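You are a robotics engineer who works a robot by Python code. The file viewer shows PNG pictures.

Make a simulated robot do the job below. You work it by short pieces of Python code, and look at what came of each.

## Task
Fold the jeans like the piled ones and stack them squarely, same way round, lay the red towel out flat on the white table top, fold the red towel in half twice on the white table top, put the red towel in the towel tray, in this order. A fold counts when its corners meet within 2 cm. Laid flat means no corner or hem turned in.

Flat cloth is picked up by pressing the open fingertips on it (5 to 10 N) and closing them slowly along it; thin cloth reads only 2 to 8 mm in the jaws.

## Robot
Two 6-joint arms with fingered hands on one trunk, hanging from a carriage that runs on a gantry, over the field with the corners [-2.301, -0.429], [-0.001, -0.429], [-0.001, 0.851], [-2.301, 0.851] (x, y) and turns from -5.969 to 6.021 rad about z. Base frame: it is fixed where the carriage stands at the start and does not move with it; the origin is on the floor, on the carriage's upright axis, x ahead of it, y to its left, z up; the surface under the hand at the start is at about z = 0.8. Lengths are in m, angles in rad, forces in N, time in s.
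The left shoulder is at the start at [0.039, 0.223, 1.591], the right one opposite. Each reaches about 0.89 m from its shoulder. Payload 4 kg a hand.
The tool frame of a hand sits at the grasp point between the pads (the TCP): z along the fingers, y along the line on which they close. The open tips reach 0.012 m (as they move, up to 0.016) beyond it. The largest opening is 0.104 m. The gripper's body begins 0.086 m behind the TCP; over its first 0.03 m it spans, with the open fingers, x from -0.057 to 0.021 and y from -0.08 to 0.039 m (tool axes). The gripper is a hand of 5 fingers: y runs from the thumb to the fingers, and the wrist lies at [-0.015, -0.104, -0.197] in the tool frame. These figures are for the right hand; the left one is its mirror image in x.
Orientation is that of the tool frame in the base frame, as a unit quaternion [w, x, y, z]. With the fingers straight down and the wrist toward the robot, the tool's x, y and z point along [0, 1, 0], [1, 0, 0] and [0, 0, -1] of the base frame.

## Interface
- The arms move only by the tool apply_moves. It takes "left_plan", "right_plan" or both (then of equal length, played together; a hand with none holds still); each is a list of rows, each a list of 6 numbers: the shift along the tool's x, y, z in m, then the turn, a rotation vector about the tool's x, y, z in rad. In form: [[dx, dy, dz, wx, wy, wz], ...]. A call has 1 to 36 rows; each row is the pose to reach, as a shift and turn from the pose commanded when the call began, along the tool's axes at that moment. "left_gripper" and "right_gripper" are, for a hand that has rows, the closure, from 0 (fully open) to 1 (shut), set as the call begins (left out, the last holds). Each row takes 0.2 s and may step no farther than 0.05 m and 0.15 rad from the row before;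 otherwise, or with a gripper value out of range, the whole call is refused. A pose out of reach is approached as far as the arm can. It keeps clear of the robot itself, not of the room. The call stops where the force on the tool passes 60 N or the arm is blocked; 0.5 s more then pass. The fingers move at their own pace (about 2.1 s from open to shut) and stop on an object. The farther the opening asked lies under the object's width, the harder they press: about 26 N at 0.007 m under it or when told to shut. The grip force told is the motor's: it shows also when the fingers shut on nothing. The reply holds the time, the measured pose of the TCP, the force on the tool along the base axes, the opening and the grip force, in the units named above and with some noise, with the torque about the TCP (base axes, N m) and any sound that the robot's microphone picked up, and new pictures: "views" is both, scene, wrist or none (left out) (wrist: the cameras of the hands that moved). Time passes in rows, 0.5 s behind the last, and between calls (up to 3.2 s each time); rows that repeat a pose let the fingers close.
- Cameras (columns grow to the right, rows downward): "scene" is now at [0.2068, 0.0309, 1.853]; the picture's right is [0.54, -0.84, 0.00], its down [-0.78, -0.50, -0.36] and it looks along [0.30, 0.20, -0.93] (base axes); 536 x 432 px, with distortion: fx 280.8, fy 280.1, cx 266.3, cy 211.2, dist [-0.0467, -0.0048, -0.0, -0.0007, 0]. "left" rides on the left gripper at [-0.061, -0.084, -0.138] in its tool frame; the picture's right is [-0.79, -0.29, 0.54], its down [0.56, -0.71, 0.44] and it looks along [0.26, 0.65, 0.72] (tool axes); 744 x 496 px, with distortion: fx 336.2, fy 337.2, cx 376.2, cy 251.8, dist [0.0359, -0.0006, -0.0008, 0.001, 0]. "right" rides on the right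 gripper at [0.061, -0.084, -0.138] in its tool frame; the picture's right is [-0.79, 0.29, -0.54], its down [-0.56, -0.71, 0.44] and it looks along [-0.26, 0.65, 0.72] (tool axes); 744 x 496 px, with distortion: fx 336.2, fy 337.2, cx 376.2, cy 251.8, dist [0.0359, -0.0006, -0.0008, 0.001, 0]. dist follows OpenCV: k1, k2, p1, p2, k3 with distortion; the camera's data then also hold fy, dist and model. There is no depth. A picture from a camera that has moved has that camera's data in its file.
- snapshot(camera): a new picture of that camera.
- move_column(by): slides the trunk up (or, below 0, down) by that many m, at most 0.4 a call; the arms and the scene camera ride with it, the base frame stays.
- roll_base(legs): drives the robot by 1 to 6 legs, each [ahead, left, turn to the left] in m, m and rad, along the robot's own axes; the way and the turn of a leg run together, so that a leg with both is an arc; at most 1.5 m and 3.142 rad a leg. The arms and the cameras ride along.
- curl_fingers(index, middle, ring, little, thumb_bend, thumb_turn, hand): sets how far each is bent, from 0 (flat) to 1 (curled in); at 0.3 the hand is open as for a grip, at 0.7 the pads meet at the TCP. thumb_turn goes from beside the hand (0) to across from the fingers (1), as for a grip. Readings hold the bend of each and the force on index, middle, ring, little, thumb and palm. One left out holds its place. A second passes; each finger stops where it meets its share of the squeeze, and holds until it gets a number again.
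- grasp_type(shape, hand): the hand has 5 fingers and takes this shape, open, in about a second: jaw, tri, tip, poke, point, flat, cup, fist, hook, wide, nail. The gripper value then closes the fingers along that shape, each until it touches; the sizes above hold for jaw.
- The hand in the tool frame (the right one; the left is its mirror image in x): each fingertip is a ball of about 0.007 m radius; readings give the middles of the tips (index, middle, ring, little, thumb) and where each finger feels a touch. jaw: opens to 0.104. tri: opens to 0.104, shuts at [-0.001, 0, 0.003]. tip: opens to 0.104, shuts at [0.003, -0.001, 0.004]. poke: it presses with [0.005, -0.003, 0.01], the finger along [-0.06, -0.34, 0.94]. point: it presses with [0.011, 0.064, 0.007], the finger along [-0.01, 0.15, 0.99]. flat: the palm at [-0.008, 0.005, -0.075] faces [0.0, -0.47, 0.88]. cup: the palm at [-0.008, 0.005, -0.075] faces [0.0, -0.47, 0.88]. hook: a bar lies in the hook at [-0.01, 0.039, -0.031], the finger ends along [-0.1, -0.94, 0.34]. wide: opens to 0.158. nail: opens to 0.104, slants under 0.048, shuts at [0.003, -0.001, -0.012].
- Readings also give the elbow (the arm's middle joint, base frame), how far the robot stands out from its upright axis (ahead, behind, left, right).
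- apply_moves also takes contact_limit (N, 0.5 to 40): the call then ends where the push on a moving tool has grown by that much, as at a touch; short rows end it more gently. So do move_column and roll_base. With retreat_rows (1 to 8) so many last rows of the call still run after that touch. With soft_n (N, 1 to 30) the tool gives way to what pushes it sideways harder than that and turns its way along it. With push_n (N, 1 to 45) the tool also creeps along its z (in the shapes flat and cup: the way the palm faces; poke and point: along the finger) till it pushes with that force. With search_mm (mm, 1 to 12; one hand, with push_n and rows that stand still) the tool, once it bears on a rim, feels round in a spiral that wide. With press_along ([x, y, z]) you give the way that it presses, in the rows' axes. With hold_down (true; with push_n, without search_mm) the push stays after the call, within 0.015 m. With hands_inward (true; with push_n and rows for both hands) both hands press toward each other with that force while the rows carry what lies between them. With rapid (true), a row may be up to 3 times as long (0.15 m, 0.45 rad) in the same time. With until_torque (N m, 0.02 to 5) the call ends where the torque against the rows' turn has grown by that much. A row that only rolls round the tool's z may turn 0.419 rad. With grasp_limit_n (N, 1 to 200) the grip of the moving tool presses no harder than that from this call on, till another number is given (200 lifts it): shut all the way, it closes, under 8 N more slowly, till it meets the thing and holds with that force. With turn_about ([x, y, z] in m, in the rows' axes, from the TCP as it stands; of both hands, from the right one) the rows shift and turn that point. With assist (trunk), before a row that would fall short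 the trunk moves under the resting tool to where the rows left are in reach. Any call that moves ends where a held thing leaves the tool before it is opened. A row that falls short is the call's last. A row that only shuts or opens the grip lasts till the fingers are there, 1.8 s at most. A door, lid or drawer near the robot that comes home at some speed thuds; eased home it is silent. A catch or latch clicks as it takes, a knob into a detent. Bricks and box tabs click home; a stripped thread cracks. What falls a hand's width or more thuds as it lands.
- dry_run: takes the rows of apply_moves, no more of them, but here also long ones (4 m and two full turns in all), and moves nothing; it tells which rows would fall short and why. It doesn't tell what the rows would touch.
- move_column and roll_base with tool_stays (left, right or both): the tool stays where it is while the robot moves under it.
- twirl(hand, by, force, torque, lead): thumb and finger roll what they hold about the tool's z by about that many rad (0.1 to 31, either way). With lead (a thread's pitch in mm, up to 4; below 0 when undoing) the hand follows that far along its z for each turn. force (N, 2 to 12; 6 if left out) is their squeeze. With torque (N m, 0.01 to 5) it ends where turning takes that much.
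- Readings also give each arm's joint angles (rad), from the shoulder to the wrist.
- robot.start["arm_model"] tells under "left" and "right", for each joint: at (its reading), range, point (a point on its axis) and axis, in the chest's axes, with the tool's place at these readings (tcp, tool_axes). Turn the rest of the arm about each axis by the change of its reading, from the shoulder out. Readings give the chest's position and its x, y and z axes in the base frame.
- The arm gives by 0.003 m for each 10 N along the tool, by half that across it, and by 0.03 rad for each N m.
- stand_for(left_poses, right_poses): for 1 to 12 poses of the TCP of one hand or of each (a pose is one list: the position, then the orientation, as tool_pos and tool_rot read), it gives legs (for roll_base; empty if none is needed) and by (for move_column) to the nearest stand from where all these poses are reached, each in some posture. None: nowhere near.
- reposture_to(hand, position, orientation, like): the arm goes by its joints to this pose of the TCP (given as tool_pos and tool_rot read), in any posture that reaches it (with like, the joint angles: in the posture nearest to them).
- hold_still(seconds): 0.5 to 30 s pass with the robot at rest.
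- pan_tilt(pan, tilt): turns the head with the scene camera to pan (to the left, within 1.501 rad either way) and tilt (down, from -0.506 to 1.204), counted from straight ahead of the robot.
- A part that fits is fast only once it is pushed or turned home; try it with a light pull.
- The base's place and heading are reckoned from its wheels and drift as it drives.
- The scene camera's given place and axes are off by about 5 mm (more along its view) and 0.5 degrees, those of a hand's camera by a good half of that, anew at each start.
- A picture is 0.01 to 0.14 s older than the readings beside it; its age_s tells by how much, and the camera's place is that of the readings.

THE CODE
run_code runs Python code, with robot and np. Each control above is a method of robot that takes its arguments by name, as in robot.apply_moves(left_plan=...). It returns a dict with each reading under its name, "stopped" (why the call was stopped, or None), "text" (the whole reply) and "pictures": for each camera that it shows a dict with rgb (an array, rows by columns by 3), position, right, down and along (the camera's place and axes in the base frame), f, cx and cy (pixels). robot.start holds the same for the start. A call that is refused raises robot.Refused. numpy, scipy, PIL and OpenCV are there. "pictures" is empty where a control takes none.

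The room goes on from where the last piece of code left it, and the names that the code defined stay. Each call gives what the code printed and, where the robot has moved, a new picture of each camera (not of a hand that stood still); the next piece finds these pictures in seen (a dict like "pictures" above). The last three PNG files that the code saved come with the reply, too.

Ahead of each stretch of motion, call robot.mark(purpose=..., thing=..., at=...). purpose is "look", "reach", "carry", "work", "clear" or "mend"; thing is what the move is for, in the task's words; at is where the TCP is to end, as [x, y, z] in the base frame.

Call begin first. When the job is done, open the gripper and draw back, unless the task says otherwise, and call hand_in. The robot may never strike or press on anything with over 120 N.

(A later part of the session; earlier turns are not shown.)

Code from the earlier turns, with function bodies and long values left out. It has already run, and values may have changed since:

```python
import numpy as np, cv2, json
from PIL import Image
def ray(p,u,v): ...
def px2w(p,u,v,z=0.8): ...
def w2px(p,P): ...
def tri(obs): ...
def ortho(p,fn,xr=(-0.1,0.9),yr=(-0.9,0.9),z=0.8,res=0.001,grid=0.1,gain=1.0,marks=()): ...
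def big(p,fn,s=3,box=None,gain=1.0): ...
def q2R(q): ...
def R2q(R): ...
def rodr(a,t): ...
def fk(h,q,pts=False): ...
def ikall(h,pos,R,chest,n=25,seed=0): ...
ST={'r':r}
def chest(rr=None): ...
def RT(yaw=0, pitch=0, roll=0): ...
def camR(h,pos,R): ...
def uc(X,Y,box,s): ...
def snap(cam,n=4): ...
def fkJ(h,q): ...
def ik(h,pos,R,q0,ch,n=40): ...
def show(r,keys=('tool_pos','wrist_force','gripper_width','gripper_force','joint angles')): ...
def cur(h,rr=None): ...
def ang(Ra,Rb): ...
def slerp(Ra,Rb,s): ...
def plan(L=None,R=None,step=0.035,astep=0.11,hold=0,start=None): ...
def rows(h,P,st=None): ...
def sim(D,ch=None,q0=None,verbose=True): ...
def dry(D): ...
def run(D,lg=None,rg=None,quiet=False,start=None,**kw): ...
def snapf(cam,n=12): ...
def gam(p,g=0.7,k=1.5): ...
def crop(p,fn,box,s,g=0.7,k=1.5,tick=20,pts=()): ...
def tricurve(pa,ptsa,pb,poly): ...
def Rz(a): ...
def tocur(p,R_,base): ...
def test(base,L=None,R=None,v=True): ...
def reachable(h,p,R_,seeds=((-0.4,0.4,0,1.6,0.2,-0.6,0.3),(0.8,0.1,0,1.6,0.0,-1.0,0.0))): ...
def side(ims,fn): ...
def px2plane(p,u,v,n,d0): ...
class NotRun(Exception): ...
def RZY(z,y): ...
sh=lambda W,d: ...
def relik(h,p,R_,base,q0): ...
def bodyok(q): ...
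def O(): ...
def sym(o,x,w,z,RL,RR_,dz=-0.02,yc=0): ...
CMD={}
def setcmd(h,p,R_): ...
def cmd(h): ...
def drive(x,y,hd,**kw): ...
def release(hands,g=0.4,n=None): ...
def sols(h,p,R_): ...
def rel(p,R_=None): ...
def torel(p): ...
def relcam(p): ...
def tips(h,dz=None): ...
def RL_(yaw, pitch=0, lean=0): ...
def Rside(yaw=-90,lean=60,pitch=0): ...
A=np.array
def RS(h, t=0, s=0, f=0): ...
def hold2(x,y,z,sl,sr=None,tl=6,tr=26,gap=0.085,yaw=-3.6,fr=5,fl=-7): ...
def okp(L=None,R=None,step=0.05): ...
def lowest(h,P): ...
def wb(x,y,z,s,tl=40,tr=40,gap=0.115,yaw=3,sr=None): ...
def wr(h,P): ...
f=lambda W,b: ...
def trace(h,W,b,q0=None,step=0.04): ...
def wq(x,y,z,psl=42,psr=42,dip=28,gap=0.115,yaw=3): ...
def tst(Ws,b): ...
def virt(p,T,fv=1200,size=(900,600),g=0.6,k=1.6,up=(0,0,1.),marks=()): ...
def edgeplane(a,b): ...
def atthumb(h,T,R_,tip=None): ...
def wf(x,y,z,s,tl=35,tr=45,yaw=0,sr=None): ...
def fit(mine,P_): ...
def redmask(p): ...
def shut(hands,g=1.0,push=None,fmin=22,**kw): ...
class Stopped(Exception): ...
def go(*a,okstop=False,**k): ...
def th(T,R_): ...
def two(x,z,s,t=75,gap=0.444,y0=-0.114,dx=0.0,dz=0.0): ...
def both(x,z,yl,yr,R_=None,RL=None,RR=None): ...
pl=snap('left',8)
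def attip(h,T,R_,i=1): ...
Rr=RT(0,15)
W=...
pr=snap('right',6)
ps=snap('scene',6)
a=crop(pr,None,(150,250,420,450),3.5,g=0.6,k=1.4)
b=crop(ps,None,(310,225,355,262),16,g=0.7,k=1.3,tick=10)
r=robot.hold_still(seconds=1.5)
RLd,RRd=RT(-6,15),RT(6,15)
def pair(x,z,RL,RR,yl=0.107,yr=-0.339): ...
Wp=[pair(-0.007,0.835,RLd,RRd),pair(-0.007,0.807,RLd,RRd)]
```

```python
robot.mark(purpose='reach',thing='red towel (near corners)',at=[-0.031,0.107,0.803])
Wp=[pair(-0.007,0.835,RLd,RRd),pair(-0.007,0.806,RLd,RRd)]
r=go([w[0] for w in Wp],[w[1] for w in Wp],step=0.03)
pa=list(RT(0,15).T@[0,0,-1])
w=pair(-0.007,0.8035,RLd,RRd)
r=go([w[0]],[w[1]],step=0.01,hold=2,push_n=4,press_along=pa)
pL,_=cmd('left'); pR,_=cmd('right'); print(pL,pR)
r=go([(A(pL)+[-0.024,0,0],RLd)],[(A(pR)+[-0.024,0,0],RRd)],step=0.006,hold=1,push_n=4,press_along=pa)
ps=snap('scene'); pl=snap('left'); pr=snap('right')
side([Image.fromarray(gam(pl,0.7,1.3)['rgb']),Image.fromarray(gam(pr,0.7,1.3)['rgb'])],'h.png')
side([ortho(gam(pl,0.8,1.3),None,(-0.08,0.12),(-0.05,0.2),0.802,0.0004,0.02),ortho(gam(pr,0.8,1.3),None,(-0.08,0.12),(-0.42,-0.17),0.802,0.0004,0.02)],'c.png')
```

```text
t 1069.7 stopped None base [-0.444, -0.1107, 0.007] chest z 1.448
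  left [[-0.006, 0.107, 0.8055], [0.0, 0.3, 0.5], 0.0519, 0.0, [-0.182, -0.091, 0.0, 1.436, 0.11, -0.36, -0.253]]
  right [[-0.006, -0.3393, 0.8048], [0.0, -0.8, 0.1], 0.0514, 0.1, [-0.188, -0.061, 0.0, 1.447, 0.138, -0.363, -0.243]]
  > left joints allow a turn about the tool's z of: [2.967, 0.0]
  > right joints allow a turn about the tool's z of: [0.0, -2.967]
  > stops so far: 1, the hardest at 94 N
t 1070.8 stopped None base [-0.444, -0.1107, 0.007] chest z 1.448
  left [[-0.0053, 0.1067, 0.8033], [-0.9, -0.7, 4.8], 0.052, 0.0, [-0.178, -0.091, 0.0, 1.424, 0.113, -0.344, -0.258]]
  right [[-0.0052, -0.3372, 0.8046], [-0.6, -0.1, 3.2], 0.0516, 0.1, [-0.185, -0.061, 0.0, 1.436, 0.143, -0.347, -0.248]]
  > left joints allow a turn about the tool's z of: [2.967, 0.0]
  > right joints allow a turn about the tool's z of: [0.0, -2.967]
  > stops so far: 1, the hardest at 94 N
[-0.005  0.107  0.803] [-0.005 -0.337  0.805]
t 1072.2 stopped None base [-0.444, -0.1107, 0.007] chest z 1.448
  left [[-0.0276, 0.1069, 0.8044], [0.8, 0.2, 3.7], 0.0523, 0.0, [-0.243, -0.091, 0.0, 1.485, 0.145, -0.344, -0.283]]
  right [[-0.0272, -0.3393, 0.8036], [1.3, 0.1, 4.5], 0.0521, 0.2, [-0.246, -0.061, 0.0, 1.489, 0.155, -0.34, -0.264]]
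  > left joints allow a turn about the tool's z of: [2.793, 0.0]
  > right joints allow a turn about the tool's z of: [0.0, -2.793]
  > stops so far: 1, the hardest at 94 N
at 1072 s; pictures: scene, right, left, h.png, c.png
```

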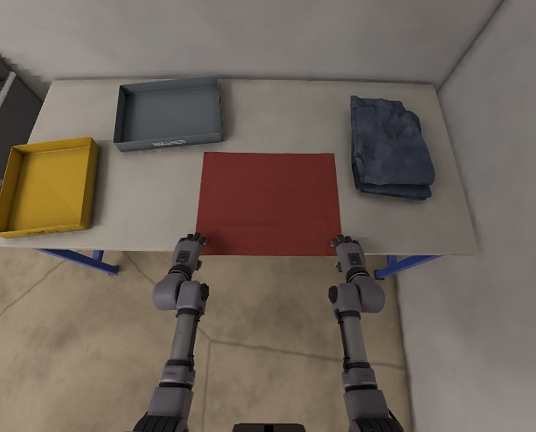

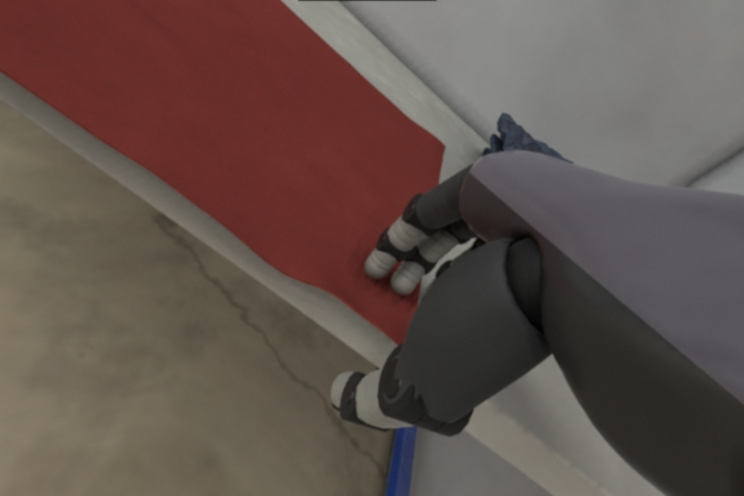

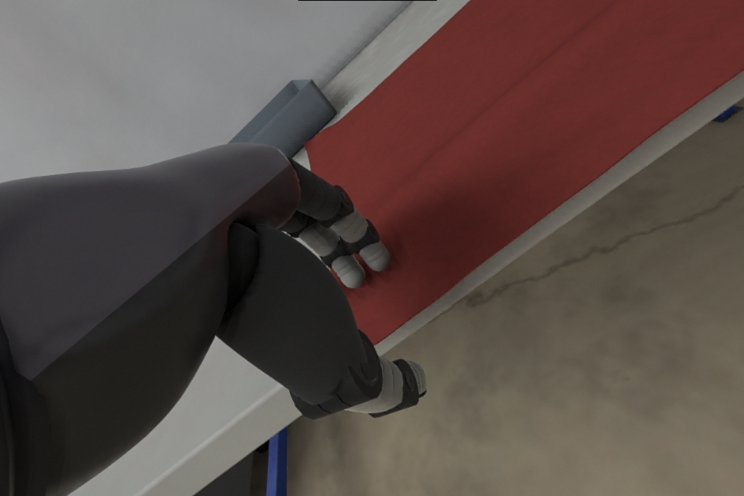

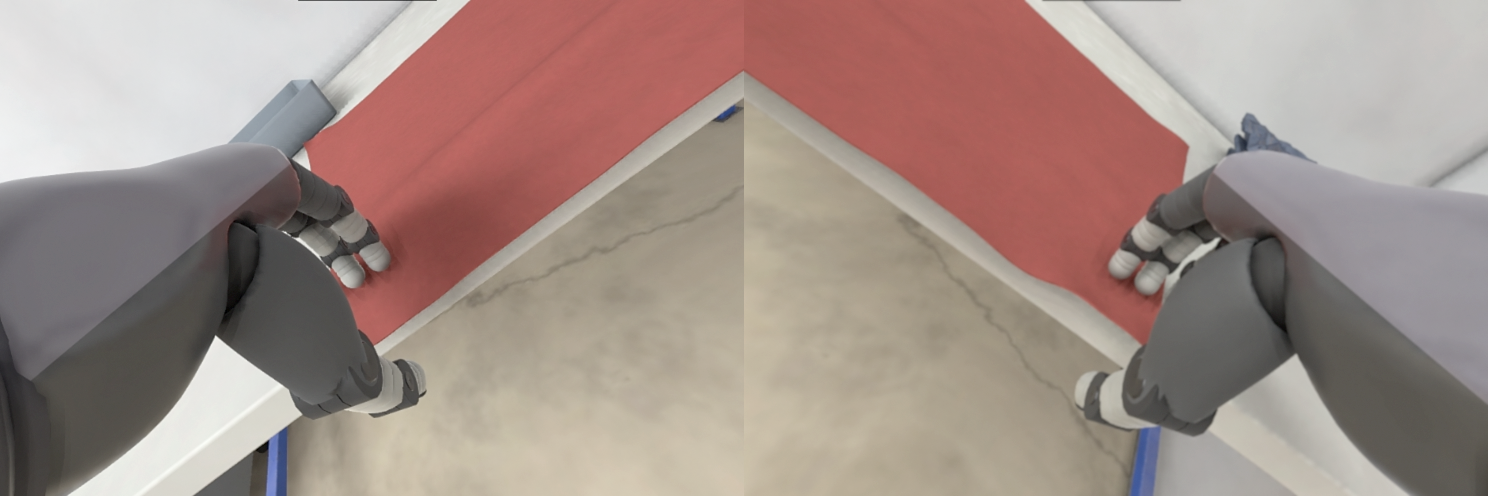

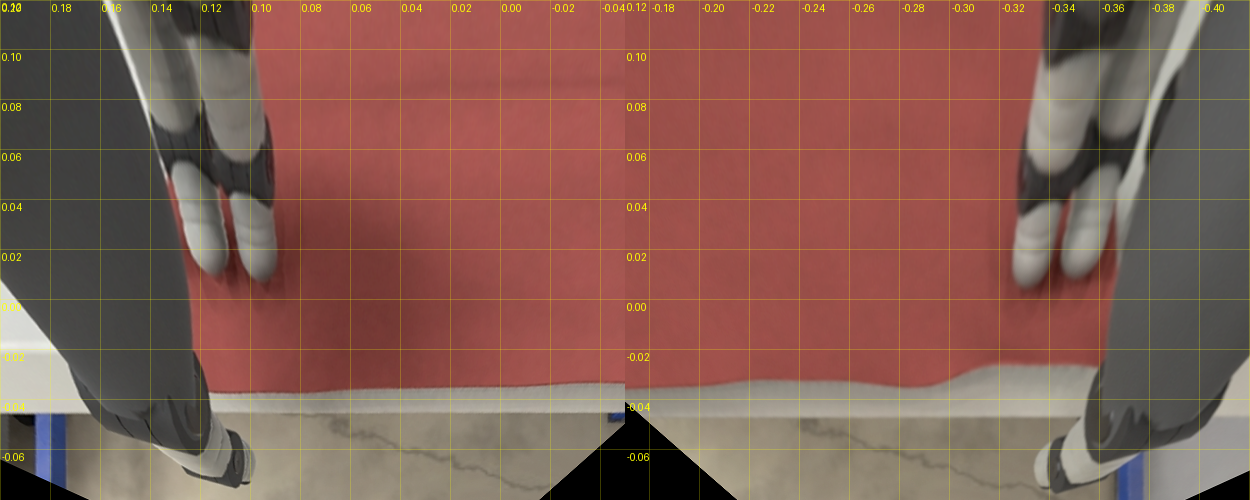

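```python
pL,_=cmd('left'); pR,_=cmd('right')
r=go([(A(pL)+[-0.004,0,0],RLd)],[(A(pR)+[-0.004,0,0],RRd)],step=0.004,hold=0,push_n=4,press_along=pa)
RLs,RRs=RT(-6,30),RT(6,30)
Wp=[pair(-0.031,0.809,RT(-6,19),RT(6,19)),pair(-0.026,0.805,RLs,RRs),pair(-0.004,0.805,RLs,RRs),pair(-0.003,0.817,RLs,RRs),pair(-0.003,0.829,RLs,RRs)]
r=go([w[0] for w in Wp],[w[1] for w in Wp],step=0.012,hold=1)
pl=snap('left'); pr=snap('right')
side([crop(pl,None,(250,200,560,450),2.4,g=0.6,k=1.4),crop(pr,None,(190,200,500,450),2.4,g=0.6,k=1.4)],'h.png')
print(np.round(tips('left'),3)); print(np.round(tips('right'),3))
```

```text
t 1072.9 stopped None base [-0.444, -0.1107, 0.007] chest z 1.448
  left [[-0.0314, 0.107, 0.8036], [1.8, 0.1, 5.1], 0.0517, 0.1, [-0.251, -0.087, 0.0, 1.497, 0.164, -0.349, -0.305]]
  right [[-0.0307, -0.3386, 0.8035], [1.6, -1.0, 4.2], 0.0518, 0.0, [-0.257, -0.065, 0.0, 1.501, 0.147, -0.349, -0.258]]
  > left joints allow a turn about the tool's z of: [2.793, 0.0]
  > right joints allow a turn about the tool's z of: [0.0, -2.793]
  > stops so far: 1, the hardest at 94 N
t 1074.8 stopped None base [-0.444, -0.1107, 0.007] chest z 1.448
  left [[-0.0047, 0.1071, 0.8269], [0.6, -0.1, 0.4], 0.0518, 0.1, [-0.262, -0.045, 0.0, 1.527, 0.688, -0.147, -0.764]]
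  right [[-0.0063, -0.3394, 0.8283], [0.6, -0.4, 0.3], 0.0518, 0.1, [-0.267, -0.012, 0.0, 1.534, 0.696, -0.152, -0.742]]
  > left joints allow a turn about the tool's z of: [2.793, 0.0]
  > right joints allow a turn about the tool's z of: [0.0, -2.793]
  > stops so far: 1, the hardest at 94 N
[[ 0.025  0.095  0.84 ]
 [ 0.027  0.114  0.84 ]
 [ 0.027  0.133  0.843]
 [ 0.024  0.155  0.854]
 [-0.033  0.11   0.807]]
[[ 0.023 -0.329  0.841]
 [ 0.026 -0.346  0.841]
 [ 0.026 -0.365  0.844]
 [ 0.023 -0.387  0.854]
 [-0.035 -0.343  0.809]]
at 1075 s; pictures: scene, right, left, h.png
```

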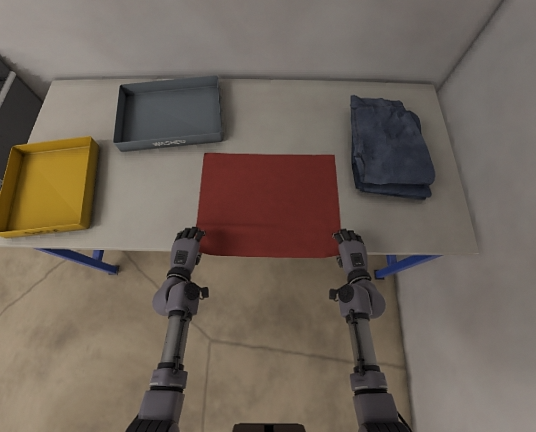

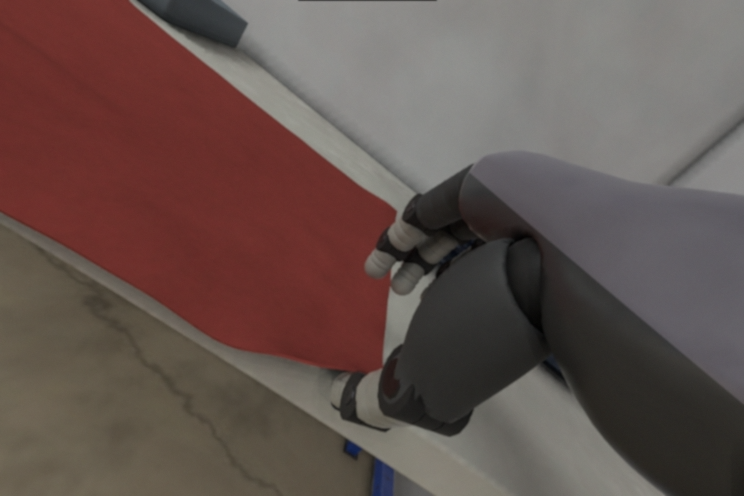

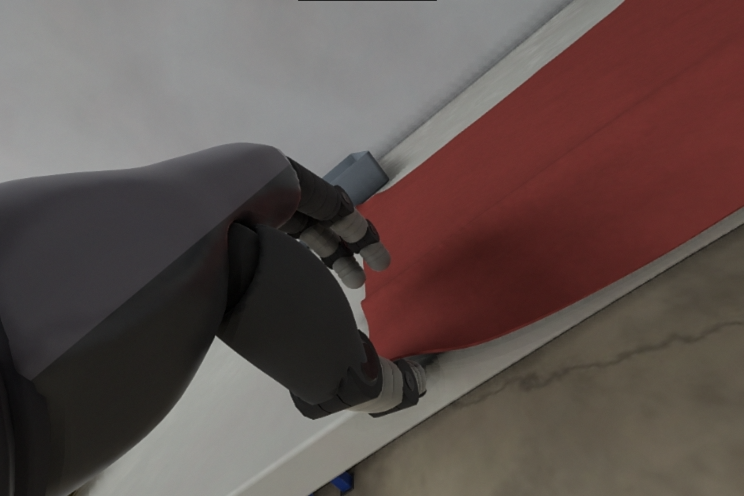

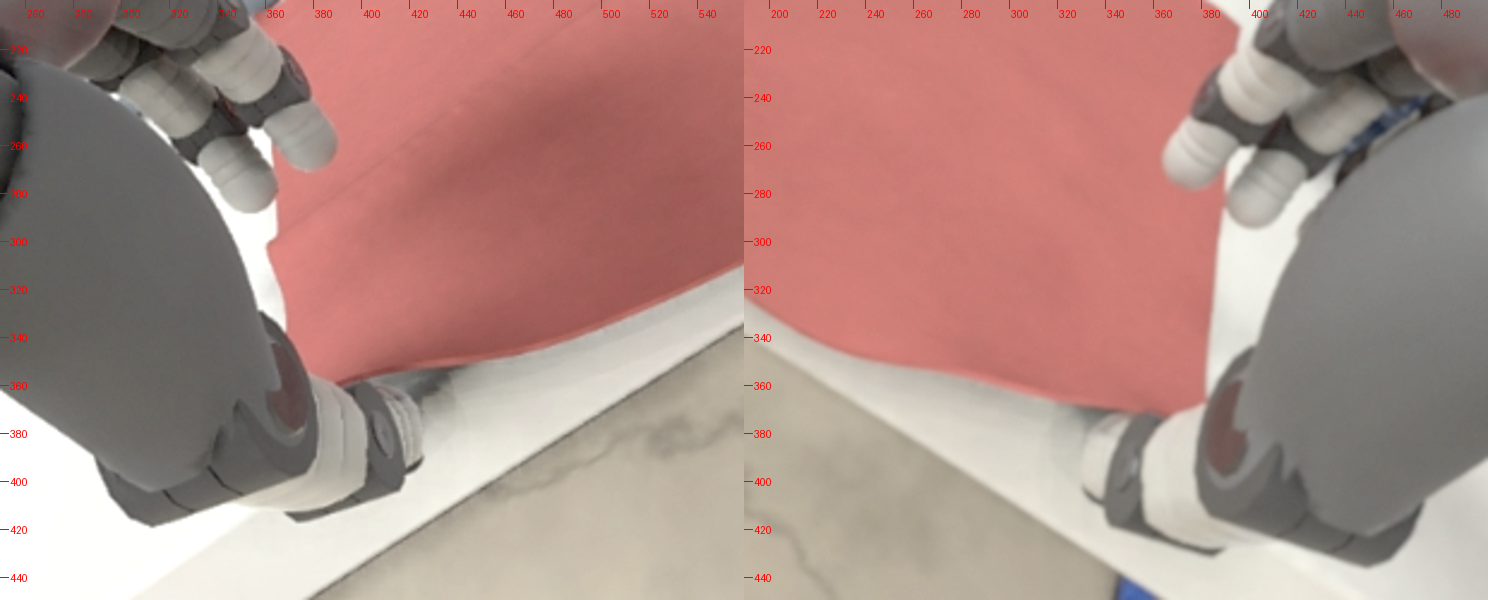

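```python
Wp=[pair(-0.003-0.010*k/5,0.829-0.007*k/5,RT(-6,30-3*k),RT(6,30-3*k)) for k in range(1,6)]
r=go([w[0] for w in Wp],[w[1] for w in Wp],step=0.02,hold=3,lg=1.0,rg=1.0,grasp_limit_n=15)
for i in range(3):
    if min(ST['r']['left_gripper_force'],ST['r']['right_gripper_force'])<14: ST['r']=robot.hold_still(seconds=0.6)
show(ST['r']); print(ST['r']['left_finger forces'],ST['r']['right_finger forces'])
pl=snap('left'); pr=snap('right')
side([crop(pl,None,(300,220,560,420),2.8,g=0.6,k=1.4),crop(pr,None,(190,220,450,420),2.8,g=0.6,k=1.4)],'h.png')
print(np.round(tips('left'),3)); print(np.round(tips('right'),3))
```

```text
t 1076.5 stopped None base [-0.444, -0.1107, 0.007] chest z 1.448
  left [[-0.015, 0.1065, 0.8196], [0.1, 0.0, 0.1], 0.014, 0.1, [-0.222, -0.094, 0.0, 1.529, 0.11, -0.424, -0.248]]
  right [[-0.0154, -0.3381, 0.82], [0.6, -0.1, 0.7], 0.0082, 0.1, [-0.229, -0.058, 0.0, 1.538, 0.154, -0.422, -0.253]]
  > left joints allow a turn about the tool's z of: [2.967, 0.0]
  > right joints allow a turn about the tool's z of: [0.0, -2.793]
  > stops so far: 1, the hardest at 94 N
t 1077.7 stopped None base [-0.444, -0.1107, 0.007] chest z 1.448
  left [[-0.015, 0.1065, 0.8196], [1.1, -0.3, -0.5], 0.0, 15.2, [-0.222, -0.094, 0.0, 1.529, 0.11, -0.424, -0.248]]
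  right [[-0.0153, -0.3381, 0.8201], [0.2, 0.5, -0.3], 0.0001, 15.0, [-0.229, -0.058, 0.0, 1.538, 0.155, -0.422, -0.255]]
  > stops so far: 1, the hardest at 94 N
[0.1, 0.0, 0.0, 0.0, 0.0, 0.0] [0.1, 0.0, 0.0, 0.0, 0.0, 0.0]
[[-0.012  0.1    0.817]
 [-0.011  0.117  0.815]
 [-0.013  0.133  0.82 ]
 [-0.012  0.149  0.831]
 [-0.022  0.109  0.814]]
[[-0.013 -0.332  0.817]
 [-0.012 -0.348  0.817]
 [-0.013 -0.364  0.82 ]
 [-0.012 -0.381  0.832]
 [-0.023 -0.34   0.814]]
at 1078 s; pictures: scene, right, left, h.png
```

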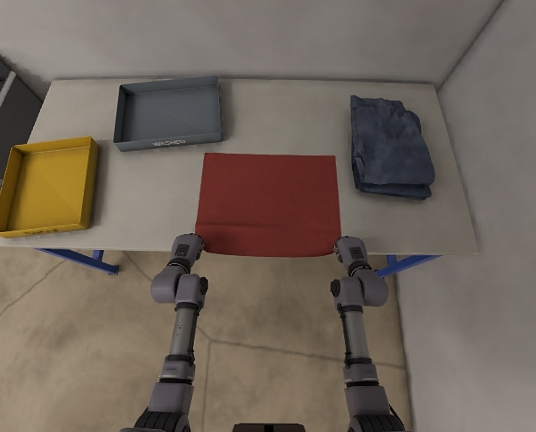

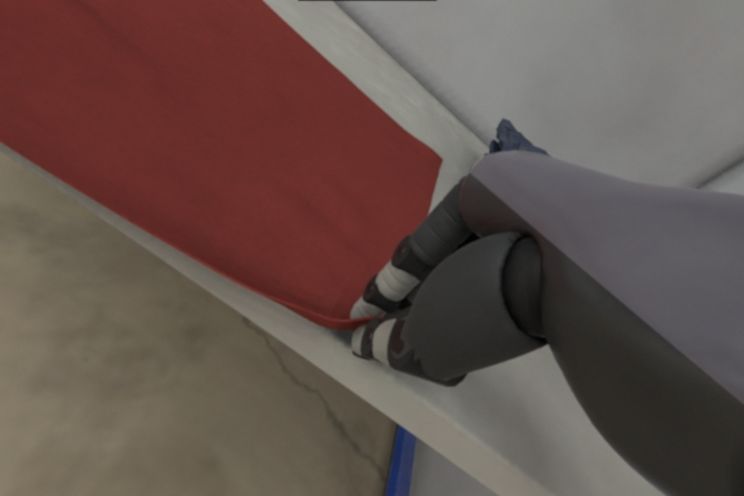

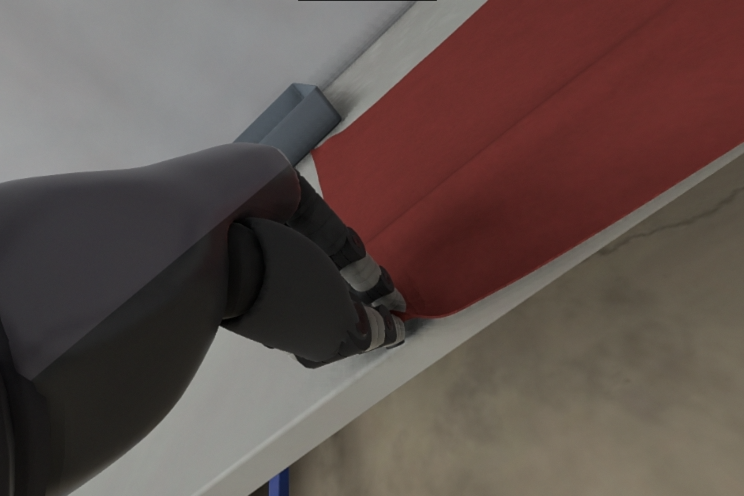

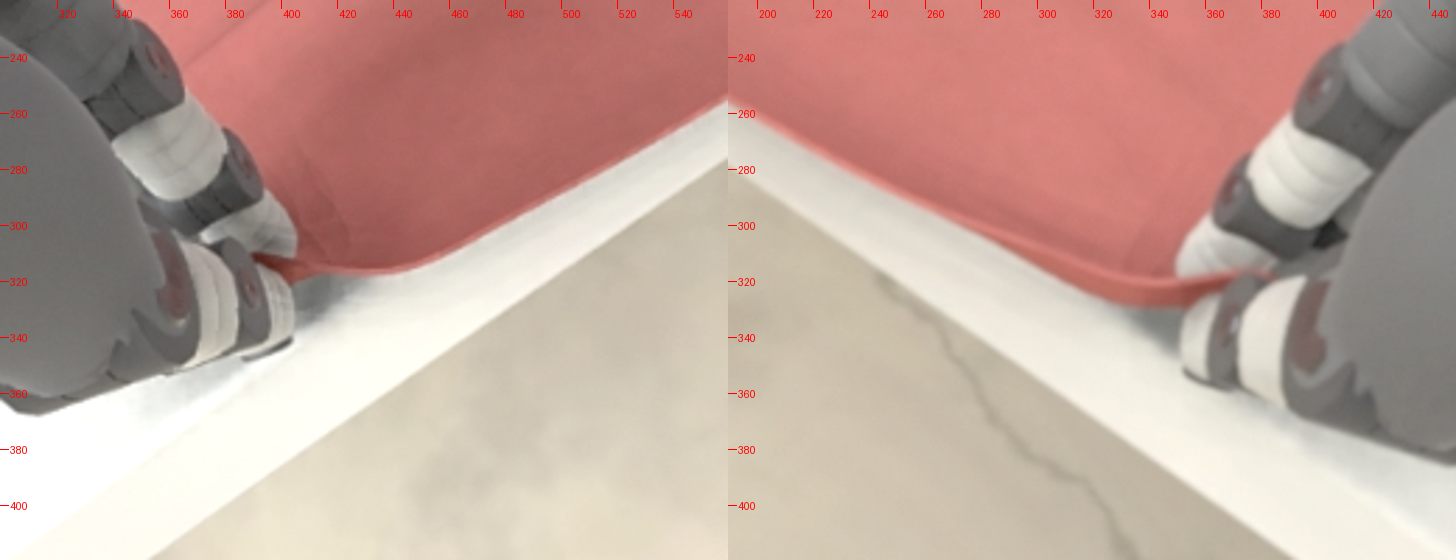

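```python
def fp(x,z,s,t=80,yl=0.108,yr=-0.340): return (A([x,yl,z]),RS('left',t,s,0)),(A([x,yr,z]),RS('right',t,s,0))
for bx in (-0.26,-0.24,-0.22,-0.20):
    for s in (10,15,25):
        w=fp(0.29,0.826,s)
        print(bx,s,test((bx,-0.111,0.007,1.448),[w[0]],[w[1]],v=False))
for (x,z,s) in ((-0.06,0.826,-15),(-0.03,0.89,-15),(-0.005,0.925,-10),(-0.005,0.925,0)):
    w=fp(x,z,s); print(x,z,s,okp([w[0]],[w[1]])[:100])
```

```text
-0.26 10 True
-0.26 15 True
-0.26 25 True
-0.24 10 True
-0.24 15 True
-0.24 25 True
-0.22 10 True
-0.22 15 True
-0.22 25 True
-0.2 10 True
-0.2 15 True
-0.2 25 True
-0.06 0.826 -15 every row is in reach
-0.03 0.89 -15 every row is in reach
-0.005 0.925 -10 every row is in reach
-0.005 0.925 0 every row is in reach
at 1078 s; pictures: scene
```

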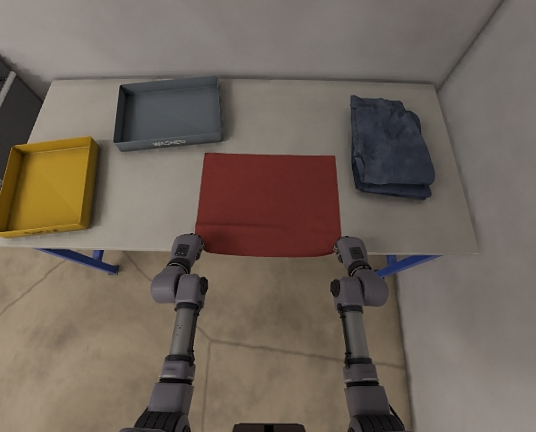

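```python
for bx in (-0.34,-0.32,-0.30,-0.28):
    w=fp(0.295,0.826,15); print(bx,test((bx,-0.111,0.007,1.448),[w[0]],[w[1]],v=False))
robot.mark(purpose='work',thing='red towel (first fold)',at=[0.29,0.108,0.826])
Wp=[fp(-0.035,0.824,-15,t=87),fp(-0.062,0.828,-15,t=84)]
r=go([w[0] for w in Wp],[w[1] for w in Wp],step=0.012,hold=1)
ps=snap('scene',6); pl=snap('left'); pr=snap('right')
ortho(gam(ps,0.6,1.5),'o.png',(-0.15,0.5),(-0.5,0.3),0.803,0.0008,0.05)
side([Image.fromarray(gam(pl,0.7,1.3)['rgb']),Image.fromarray(gam(pr,0.7,1.3)['rgb'])],'h.png')
```

```text
-0.34 False
-0.32 False
-0.3 True
-0.28 True
t 1079.4 stopped None base [-0.444, -0.1107, 0.007] chest z 1.448
  left [[-0.0656, 0.1083, 0.8259], [0.5, -0.5, -0.2], 0.0, 14.7, [-0.363, -0.086, 0.0, 1.656, 0.157, -0.403, -0.169]]
  right [[-0.0648, -0.341, 0.8272], [-0.3, -0.9, -0.2], 0.0001, 15.6, [-0.37, -0.047, 0.0, 1.663, 0.188, -0.407, -0.155]]
  > left joints allow a turn about the tool's z of: [2.967, -0.175]
  > right joints allow a turn about the tool's z of: [0.175, -2.967]
  > stops so far: 1, the hardest at 94 N
at 1080 s; pictures: scene, right, left, o.png, h.png
```

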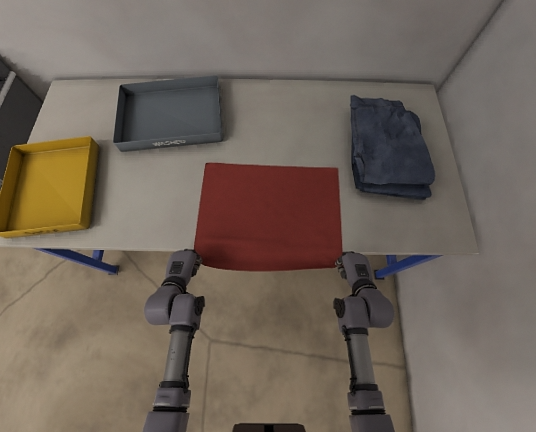

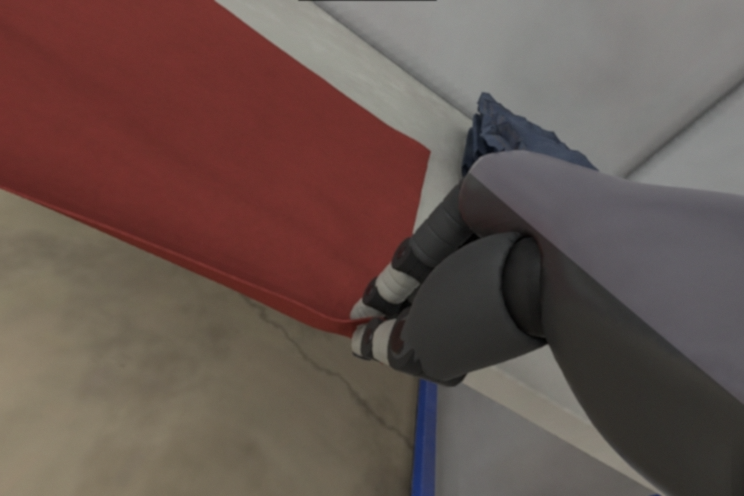

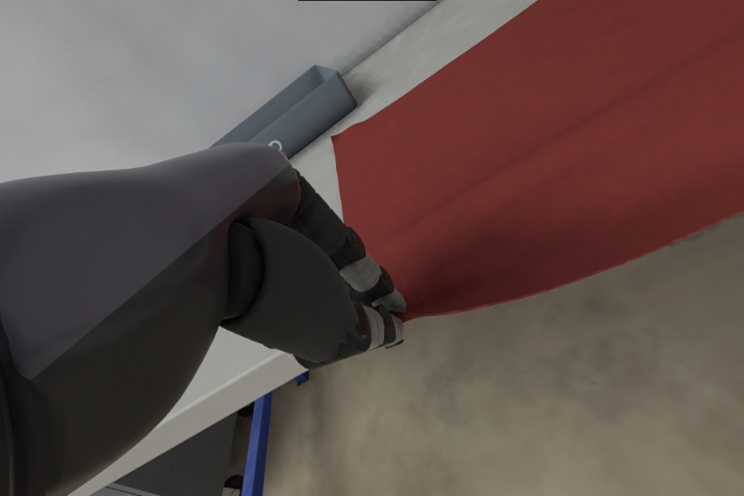

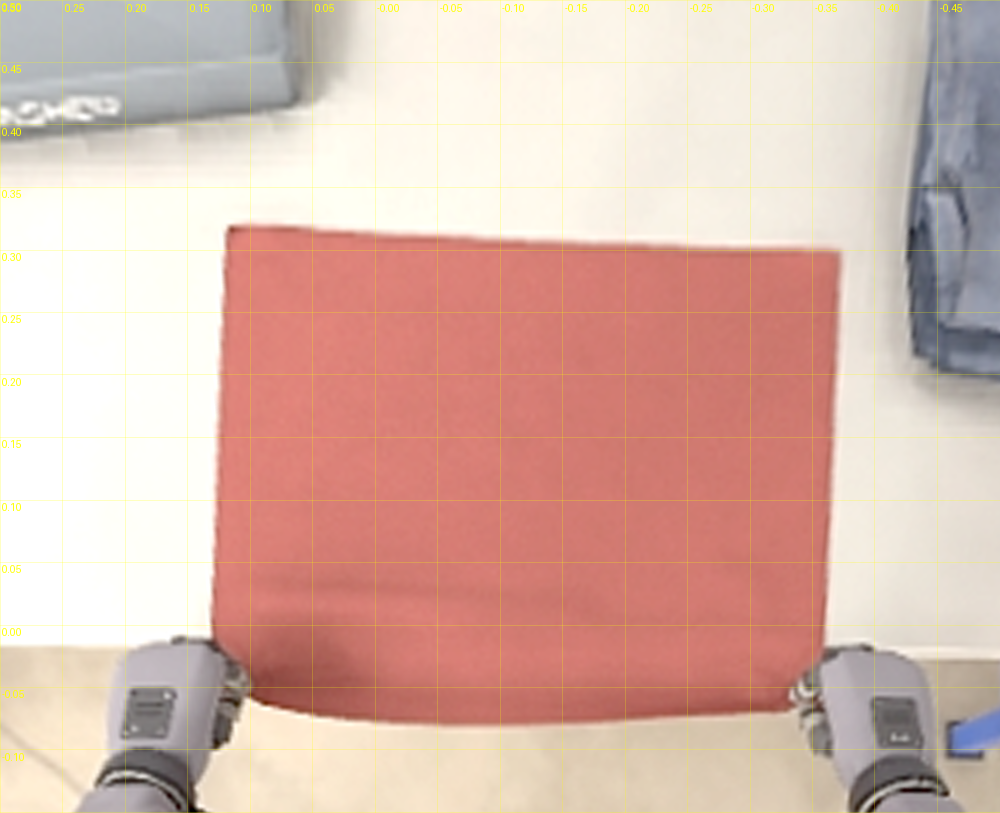

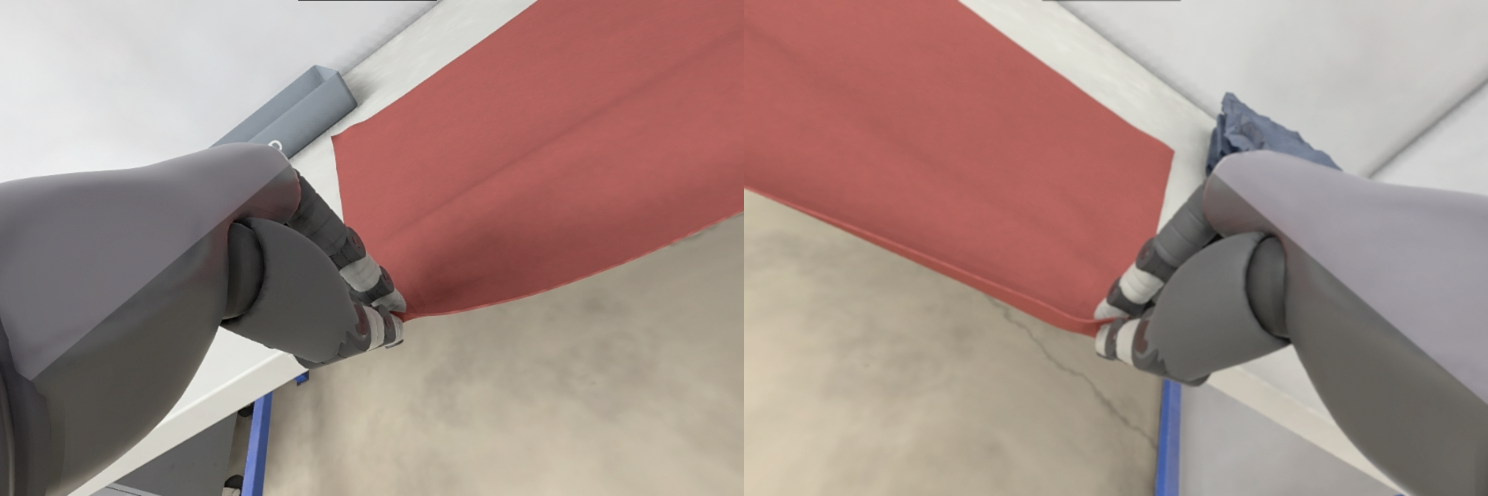

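```python
pl=snap('left',8); pr=snap('right',8)
side([crop(pl,None,(360,280,470,370),6.5,g=0.55,k=1.5),crop(pr,None,(300,280,410,370),6.5,g=0.55,k=1.5)],'h.png')
a=crop(ps,None,(180,238,230,280),14,g=0.7,k=1.3,tick=10)
b=crop(ps,None,(310,238,360,280),14,g=0.7,k=1.3,tick=10)
side([a,b],'b.png')
print(tri([(pl,331.5,136),(ps,205,163.5)]),tri([(pr,430,151),(ps,338,168)]))
print(np.round(tips('left'),3)); print(np.round(tips('right'),3))
```

```text
(array([0.306, 0.117, 0.819]), [0.0012727300656046033, 0.0012727300656045723]) (array([ 0.293, -0.37 ,  0.811]), [0.0023704073076178398, 0.0023704073076178185])
[[-0.063  0.103  0.822]
 [-0.063  0.119  0.82 ]
 [-0.065  0.135  0.823]
 [-0.066  0.152  0.834]
 [-0.073  0.109  0.82 ]]
[[-0.062 -0.335  0.825]
 [-0.063 -0.351  0.823]
 [-0.065 -0.367  0.824]
 [-0.065 -0.385  0.835]
 [-0.073 -0.342  0.82 ]]
at 1080 s; pictures: h.png, b.png
```

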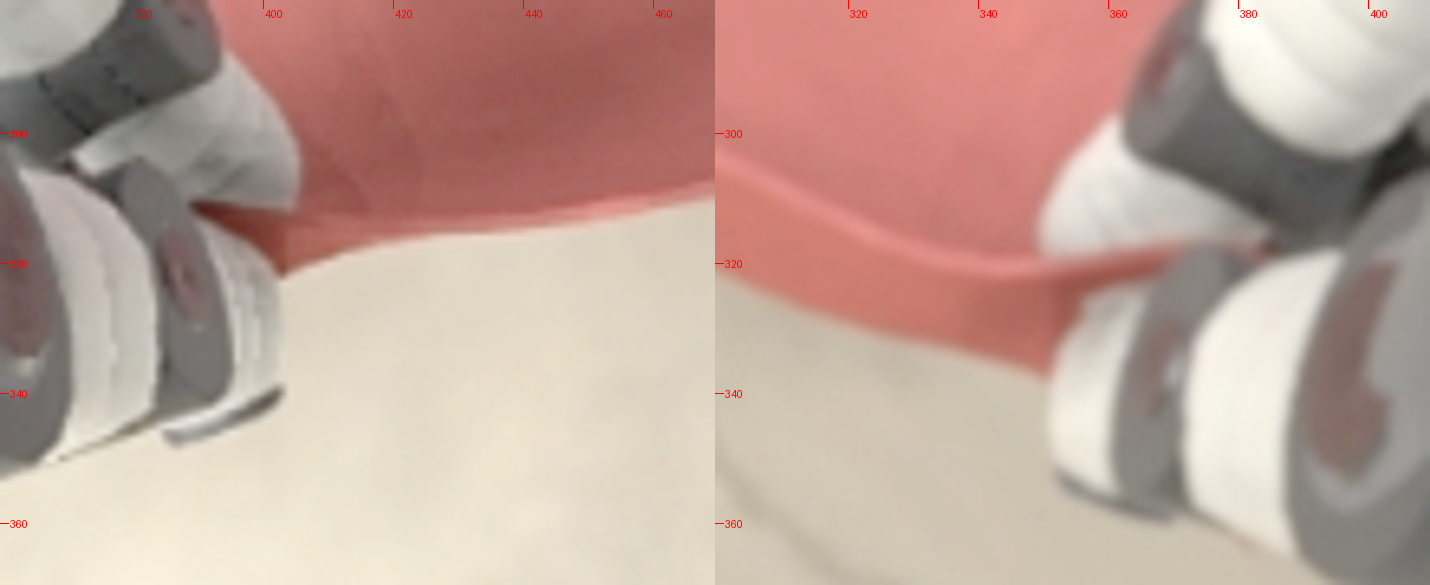

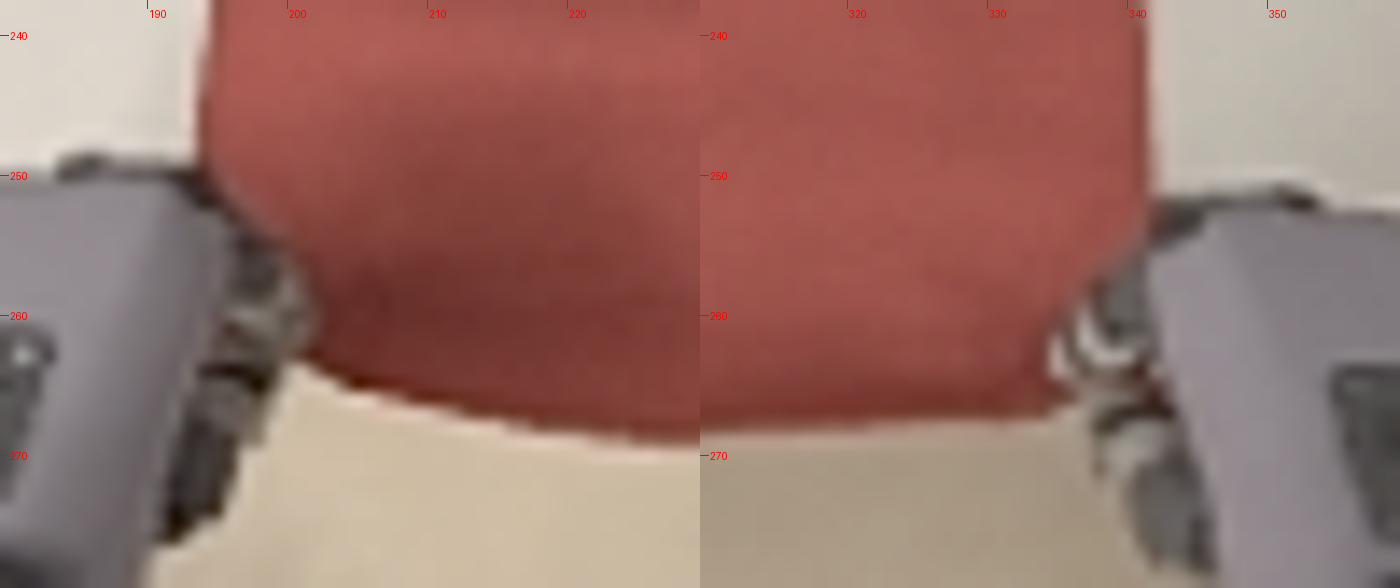

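```python
def foldpath(xfL,rhoL,yL0,yL1,xfR,rhoR,yR0,yR1,keys):
    L=[];R=[]
    for u,dh,s,t in keys:
        k=(u+1)/2
        L.append((A([xfL+u*rhoL,yL0+(yL1-yL0)*k,0.803+rhoL*(1-abs(u))+dh]),RS('left',t,s,0)))
        R.append((A([xfR+u*rhoR,yR0+(yR1-yR0)*k,0.803+rhoR*(1-abs(u))+dh]),RS('right',t,s,0)))
    return L,R
keys=[(-0.86,0.034,-14,82),(-0.6,0.031,-10,82),(-0.3,0.024,-5,84),(0,0.009,0,86),(0.25,0.017,4,88),(0.5,0.016,8,90),(0.75,0.018,12,91),(0.9,0.021,15,92)]
FL,FR=foldpath(0.119,0.186,0.108,0.094,0.099,0.169,-0.341,-0.353,keys)
for a,b in zip(FL,FR): print(np.round(a[0],3),np.round(b[0],3))
endL=(A([0.303,0.094,0.826]),RS('left',92,15,0)); endR=(A([0.268,-0.353,0.826]),RS('right',92,15,0))
for bx in (-0.29,-0.28,-0.27):
    print(bx,test((bx,-0.111,0.007,1.448),[cur('left')],[cur('right')],v=False),[test((bx,-0.111,0.007,1.448),[a],[b],v=False) for a,b in zip(FL+[endL],FR+[endR])])
```

```text
[-0.041  0.107  0.863] [-0.046 -0.342  0.861]
[0.007 0.105 0.908] [-0.002 -0.343  0.902]
[0.063 0.103 0.957] [ 0.048 -0.345  0.945]
[0.119 0.101 0.998] [ 0.099 -0.347  0.981]
[0.165 0.099 0.96 ] [ 0.141 -0.348  0.947]
[0.212 0.098 0.912] [ 0.184 -0.35   0.904]
[0.258 0.096 0.868] [ 0.226 -0.352  0.863]
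[0.286 0.095 0.843] [ 0.251 -0.352  0.841]
-0.29 True [True, True, True, False, True, True, True, True, True]
-0.28 True [True, True, True, False, True, True, True, True, True]
-0.27 True [True, True, False, False, False, True, True, True, True]
at 1080 s; pictures: scene
```

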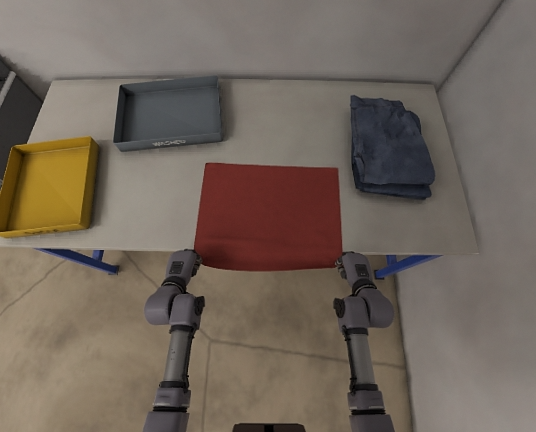

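```python
for s0,t0 in ((0,76),(-8,80),(-10,76),(-12,84)):
    keys=[(-0.86,0.034,-15,82),(-0.6,0.031,-14,80),(-0.3,0.024,-12,t0),(0,0.009,s0,t0),(0.25,0.017,(s0+8)/2,82),(0.5,0.016,8,88),(0.75,0.018,12,91),(0.9,0.021,15,92)]
    FL,FR=foldpath(0.119,0.186,0.108,0.094,0.099,0.169,-0.341,-0.353,keys)
    print(s0,t0,[test((-0.29,-0.111,0.007,1.448),[a],[b],v=False) for a,b in zip(FL+[endL],FR+[endR])], test((-0.29,-0.111,0.007,1.448),FL+[endL],FR+[endR],v=True))
```

```text
sim left n 13 maxdq 0.51 end [ 0.63 -0.12  0.    0.51 -0.2  -0.78  0.15] min|q5| 0.36 bad []
 sim right n 13 maxdq 0.34 end [ 0.44 -0.06  0.    0.87 -0.11 -0.93  0.05] min|q5| 0.32 bad []
   every row is in reach
0 76 [True, True, True, True, True, True, True, True, True] True
 sim left n 13 maxdq 0.51 end [ 0.63 -0.12  0.    0.51 -0.2  -0.78  0.15] min|q5| 0.36 bad []
 sim right n 13 maxdq 0.34 end [ 0.44 -0.06  0.    0.87 -0.11 -0.93  0.05] min|q5| 0.32 bad []
   every row is in reach
-8 80 [True, True, True, True, True, True, True, True, True] True
 sim left n 13 maxdq 0.51 end [ 0.63 -0.12  0.    0.51 -0.2  -0.78  0.15] min|q5| 0.36 bad []
 sim right n 13 maxdq 0.35 end [ 0.44 -0.06  0.    0.87 -0.11 -0.93  0.05] min|q5| 0.32 bad []
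   every row is in reach
-10 76 [True, True, True, True, True, True, True, True, True] True
 sim left n 13 maxdq 0.51 end [ 0.63 -0.12  0.    0.51 -0.2  -0.78  0.15] min|q5| 0.36 bad []
 sim right n 13 maxdq 0.34 end [ 0.44 -0.06  0.    0.87 -0.11 -0.93  0.05] min|q5| 0.32 bad []
   every row is in reach
-12 84 [True, True, True, True, True, True, True, True, True] True
at 1080 s; pictures: scene
```

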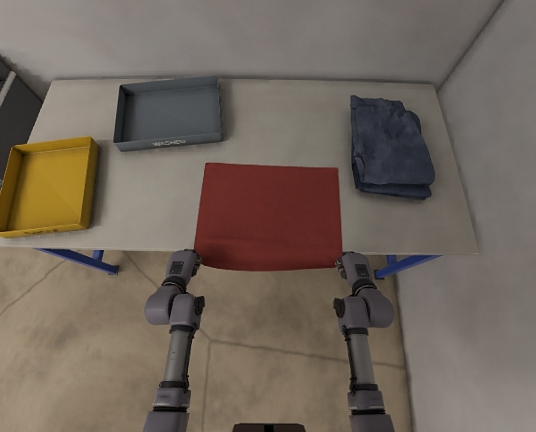

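```python
s0,t0=-8,80
keys=[(-0.86,0.034,-15,82),(-0.6,0.031,-14,80),(-0.3,0.024,-12,t0),(0,0.009,s0,t0),(0.25,0.017,0,82),(0.5,0.016,8,88),(0.75,0.018,12,91),(0.9,0.021,15,92)]
FL,FR=foldpath(0.119,0.186,0.108,0.094,0.099,0.169,-0.341,-0.353,keys)
r=go(FL[:2],FR[:2],step=0.025)
r=drive(-0.29,-0.111,0.007,tool_stays='both'); CMD.clear(); show(r)
ps=snap('scene',6); pl=snap('left'); pr=snap('right')
ortho(gam(ps,0.6,1.5),'o.png',(-0.15,0.5),(-0.5,0.3),0.803,0.0008,0.05)
side([Image.fromarray(gam(pl,0.7,1.3)['rgb']),Image.fromarray(gam(pr,0.7,1.3)['rgb'])],'h.png')
```

```text
t 1081.1 stopped None base [-0.444, -0.1107, 0.007] chest z 1.4481
  left [[0.0049, 0.1052, 0.9052], [0.4, 1.2, 0.5], 0.0, 15.1, [-0.215, -0.061, 0.0, 1.81, 0.178, -0.728, -0.082]]
  right [[-0.0055, -0.3448, 0.8994], [0.3, -1.2, 0.2], 0.0001, 15.3, [-0.251, 0.002, 0.0, 1.817, 0.22, -0.691, -0.058]]
  > left joints allow a turn about the tool's z of: [2.443, -0.349]
  > right joints allow a turn about the tool's z of: [0.524, -2.618]
  > stops so far: 1, the hardest at 94 N
t 1085.1 stopped None base [-0.2897, -0.1081, 0.003] chest z 1.4481
  left [[0.0043, 0.1044, 0.9058], [0.5, -0.7, 0.5], 0.0, 15.3, [-0.66, -0.077, 0.0, 2.1, 0.262, -0.585, -0.19]]
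  right [[-0.0057, -0.3436, 0.8991], [-0.2, 0.6, -0.5], 0.0001, 15.4, [-0.695, 0.003, 0.0, 2.086, 0.293, -0.524, -0.147]]
  > stops so far: 1, the hardest at 94 N
at 1085 s; pictures: scene, right, left, o.png, h.png
```

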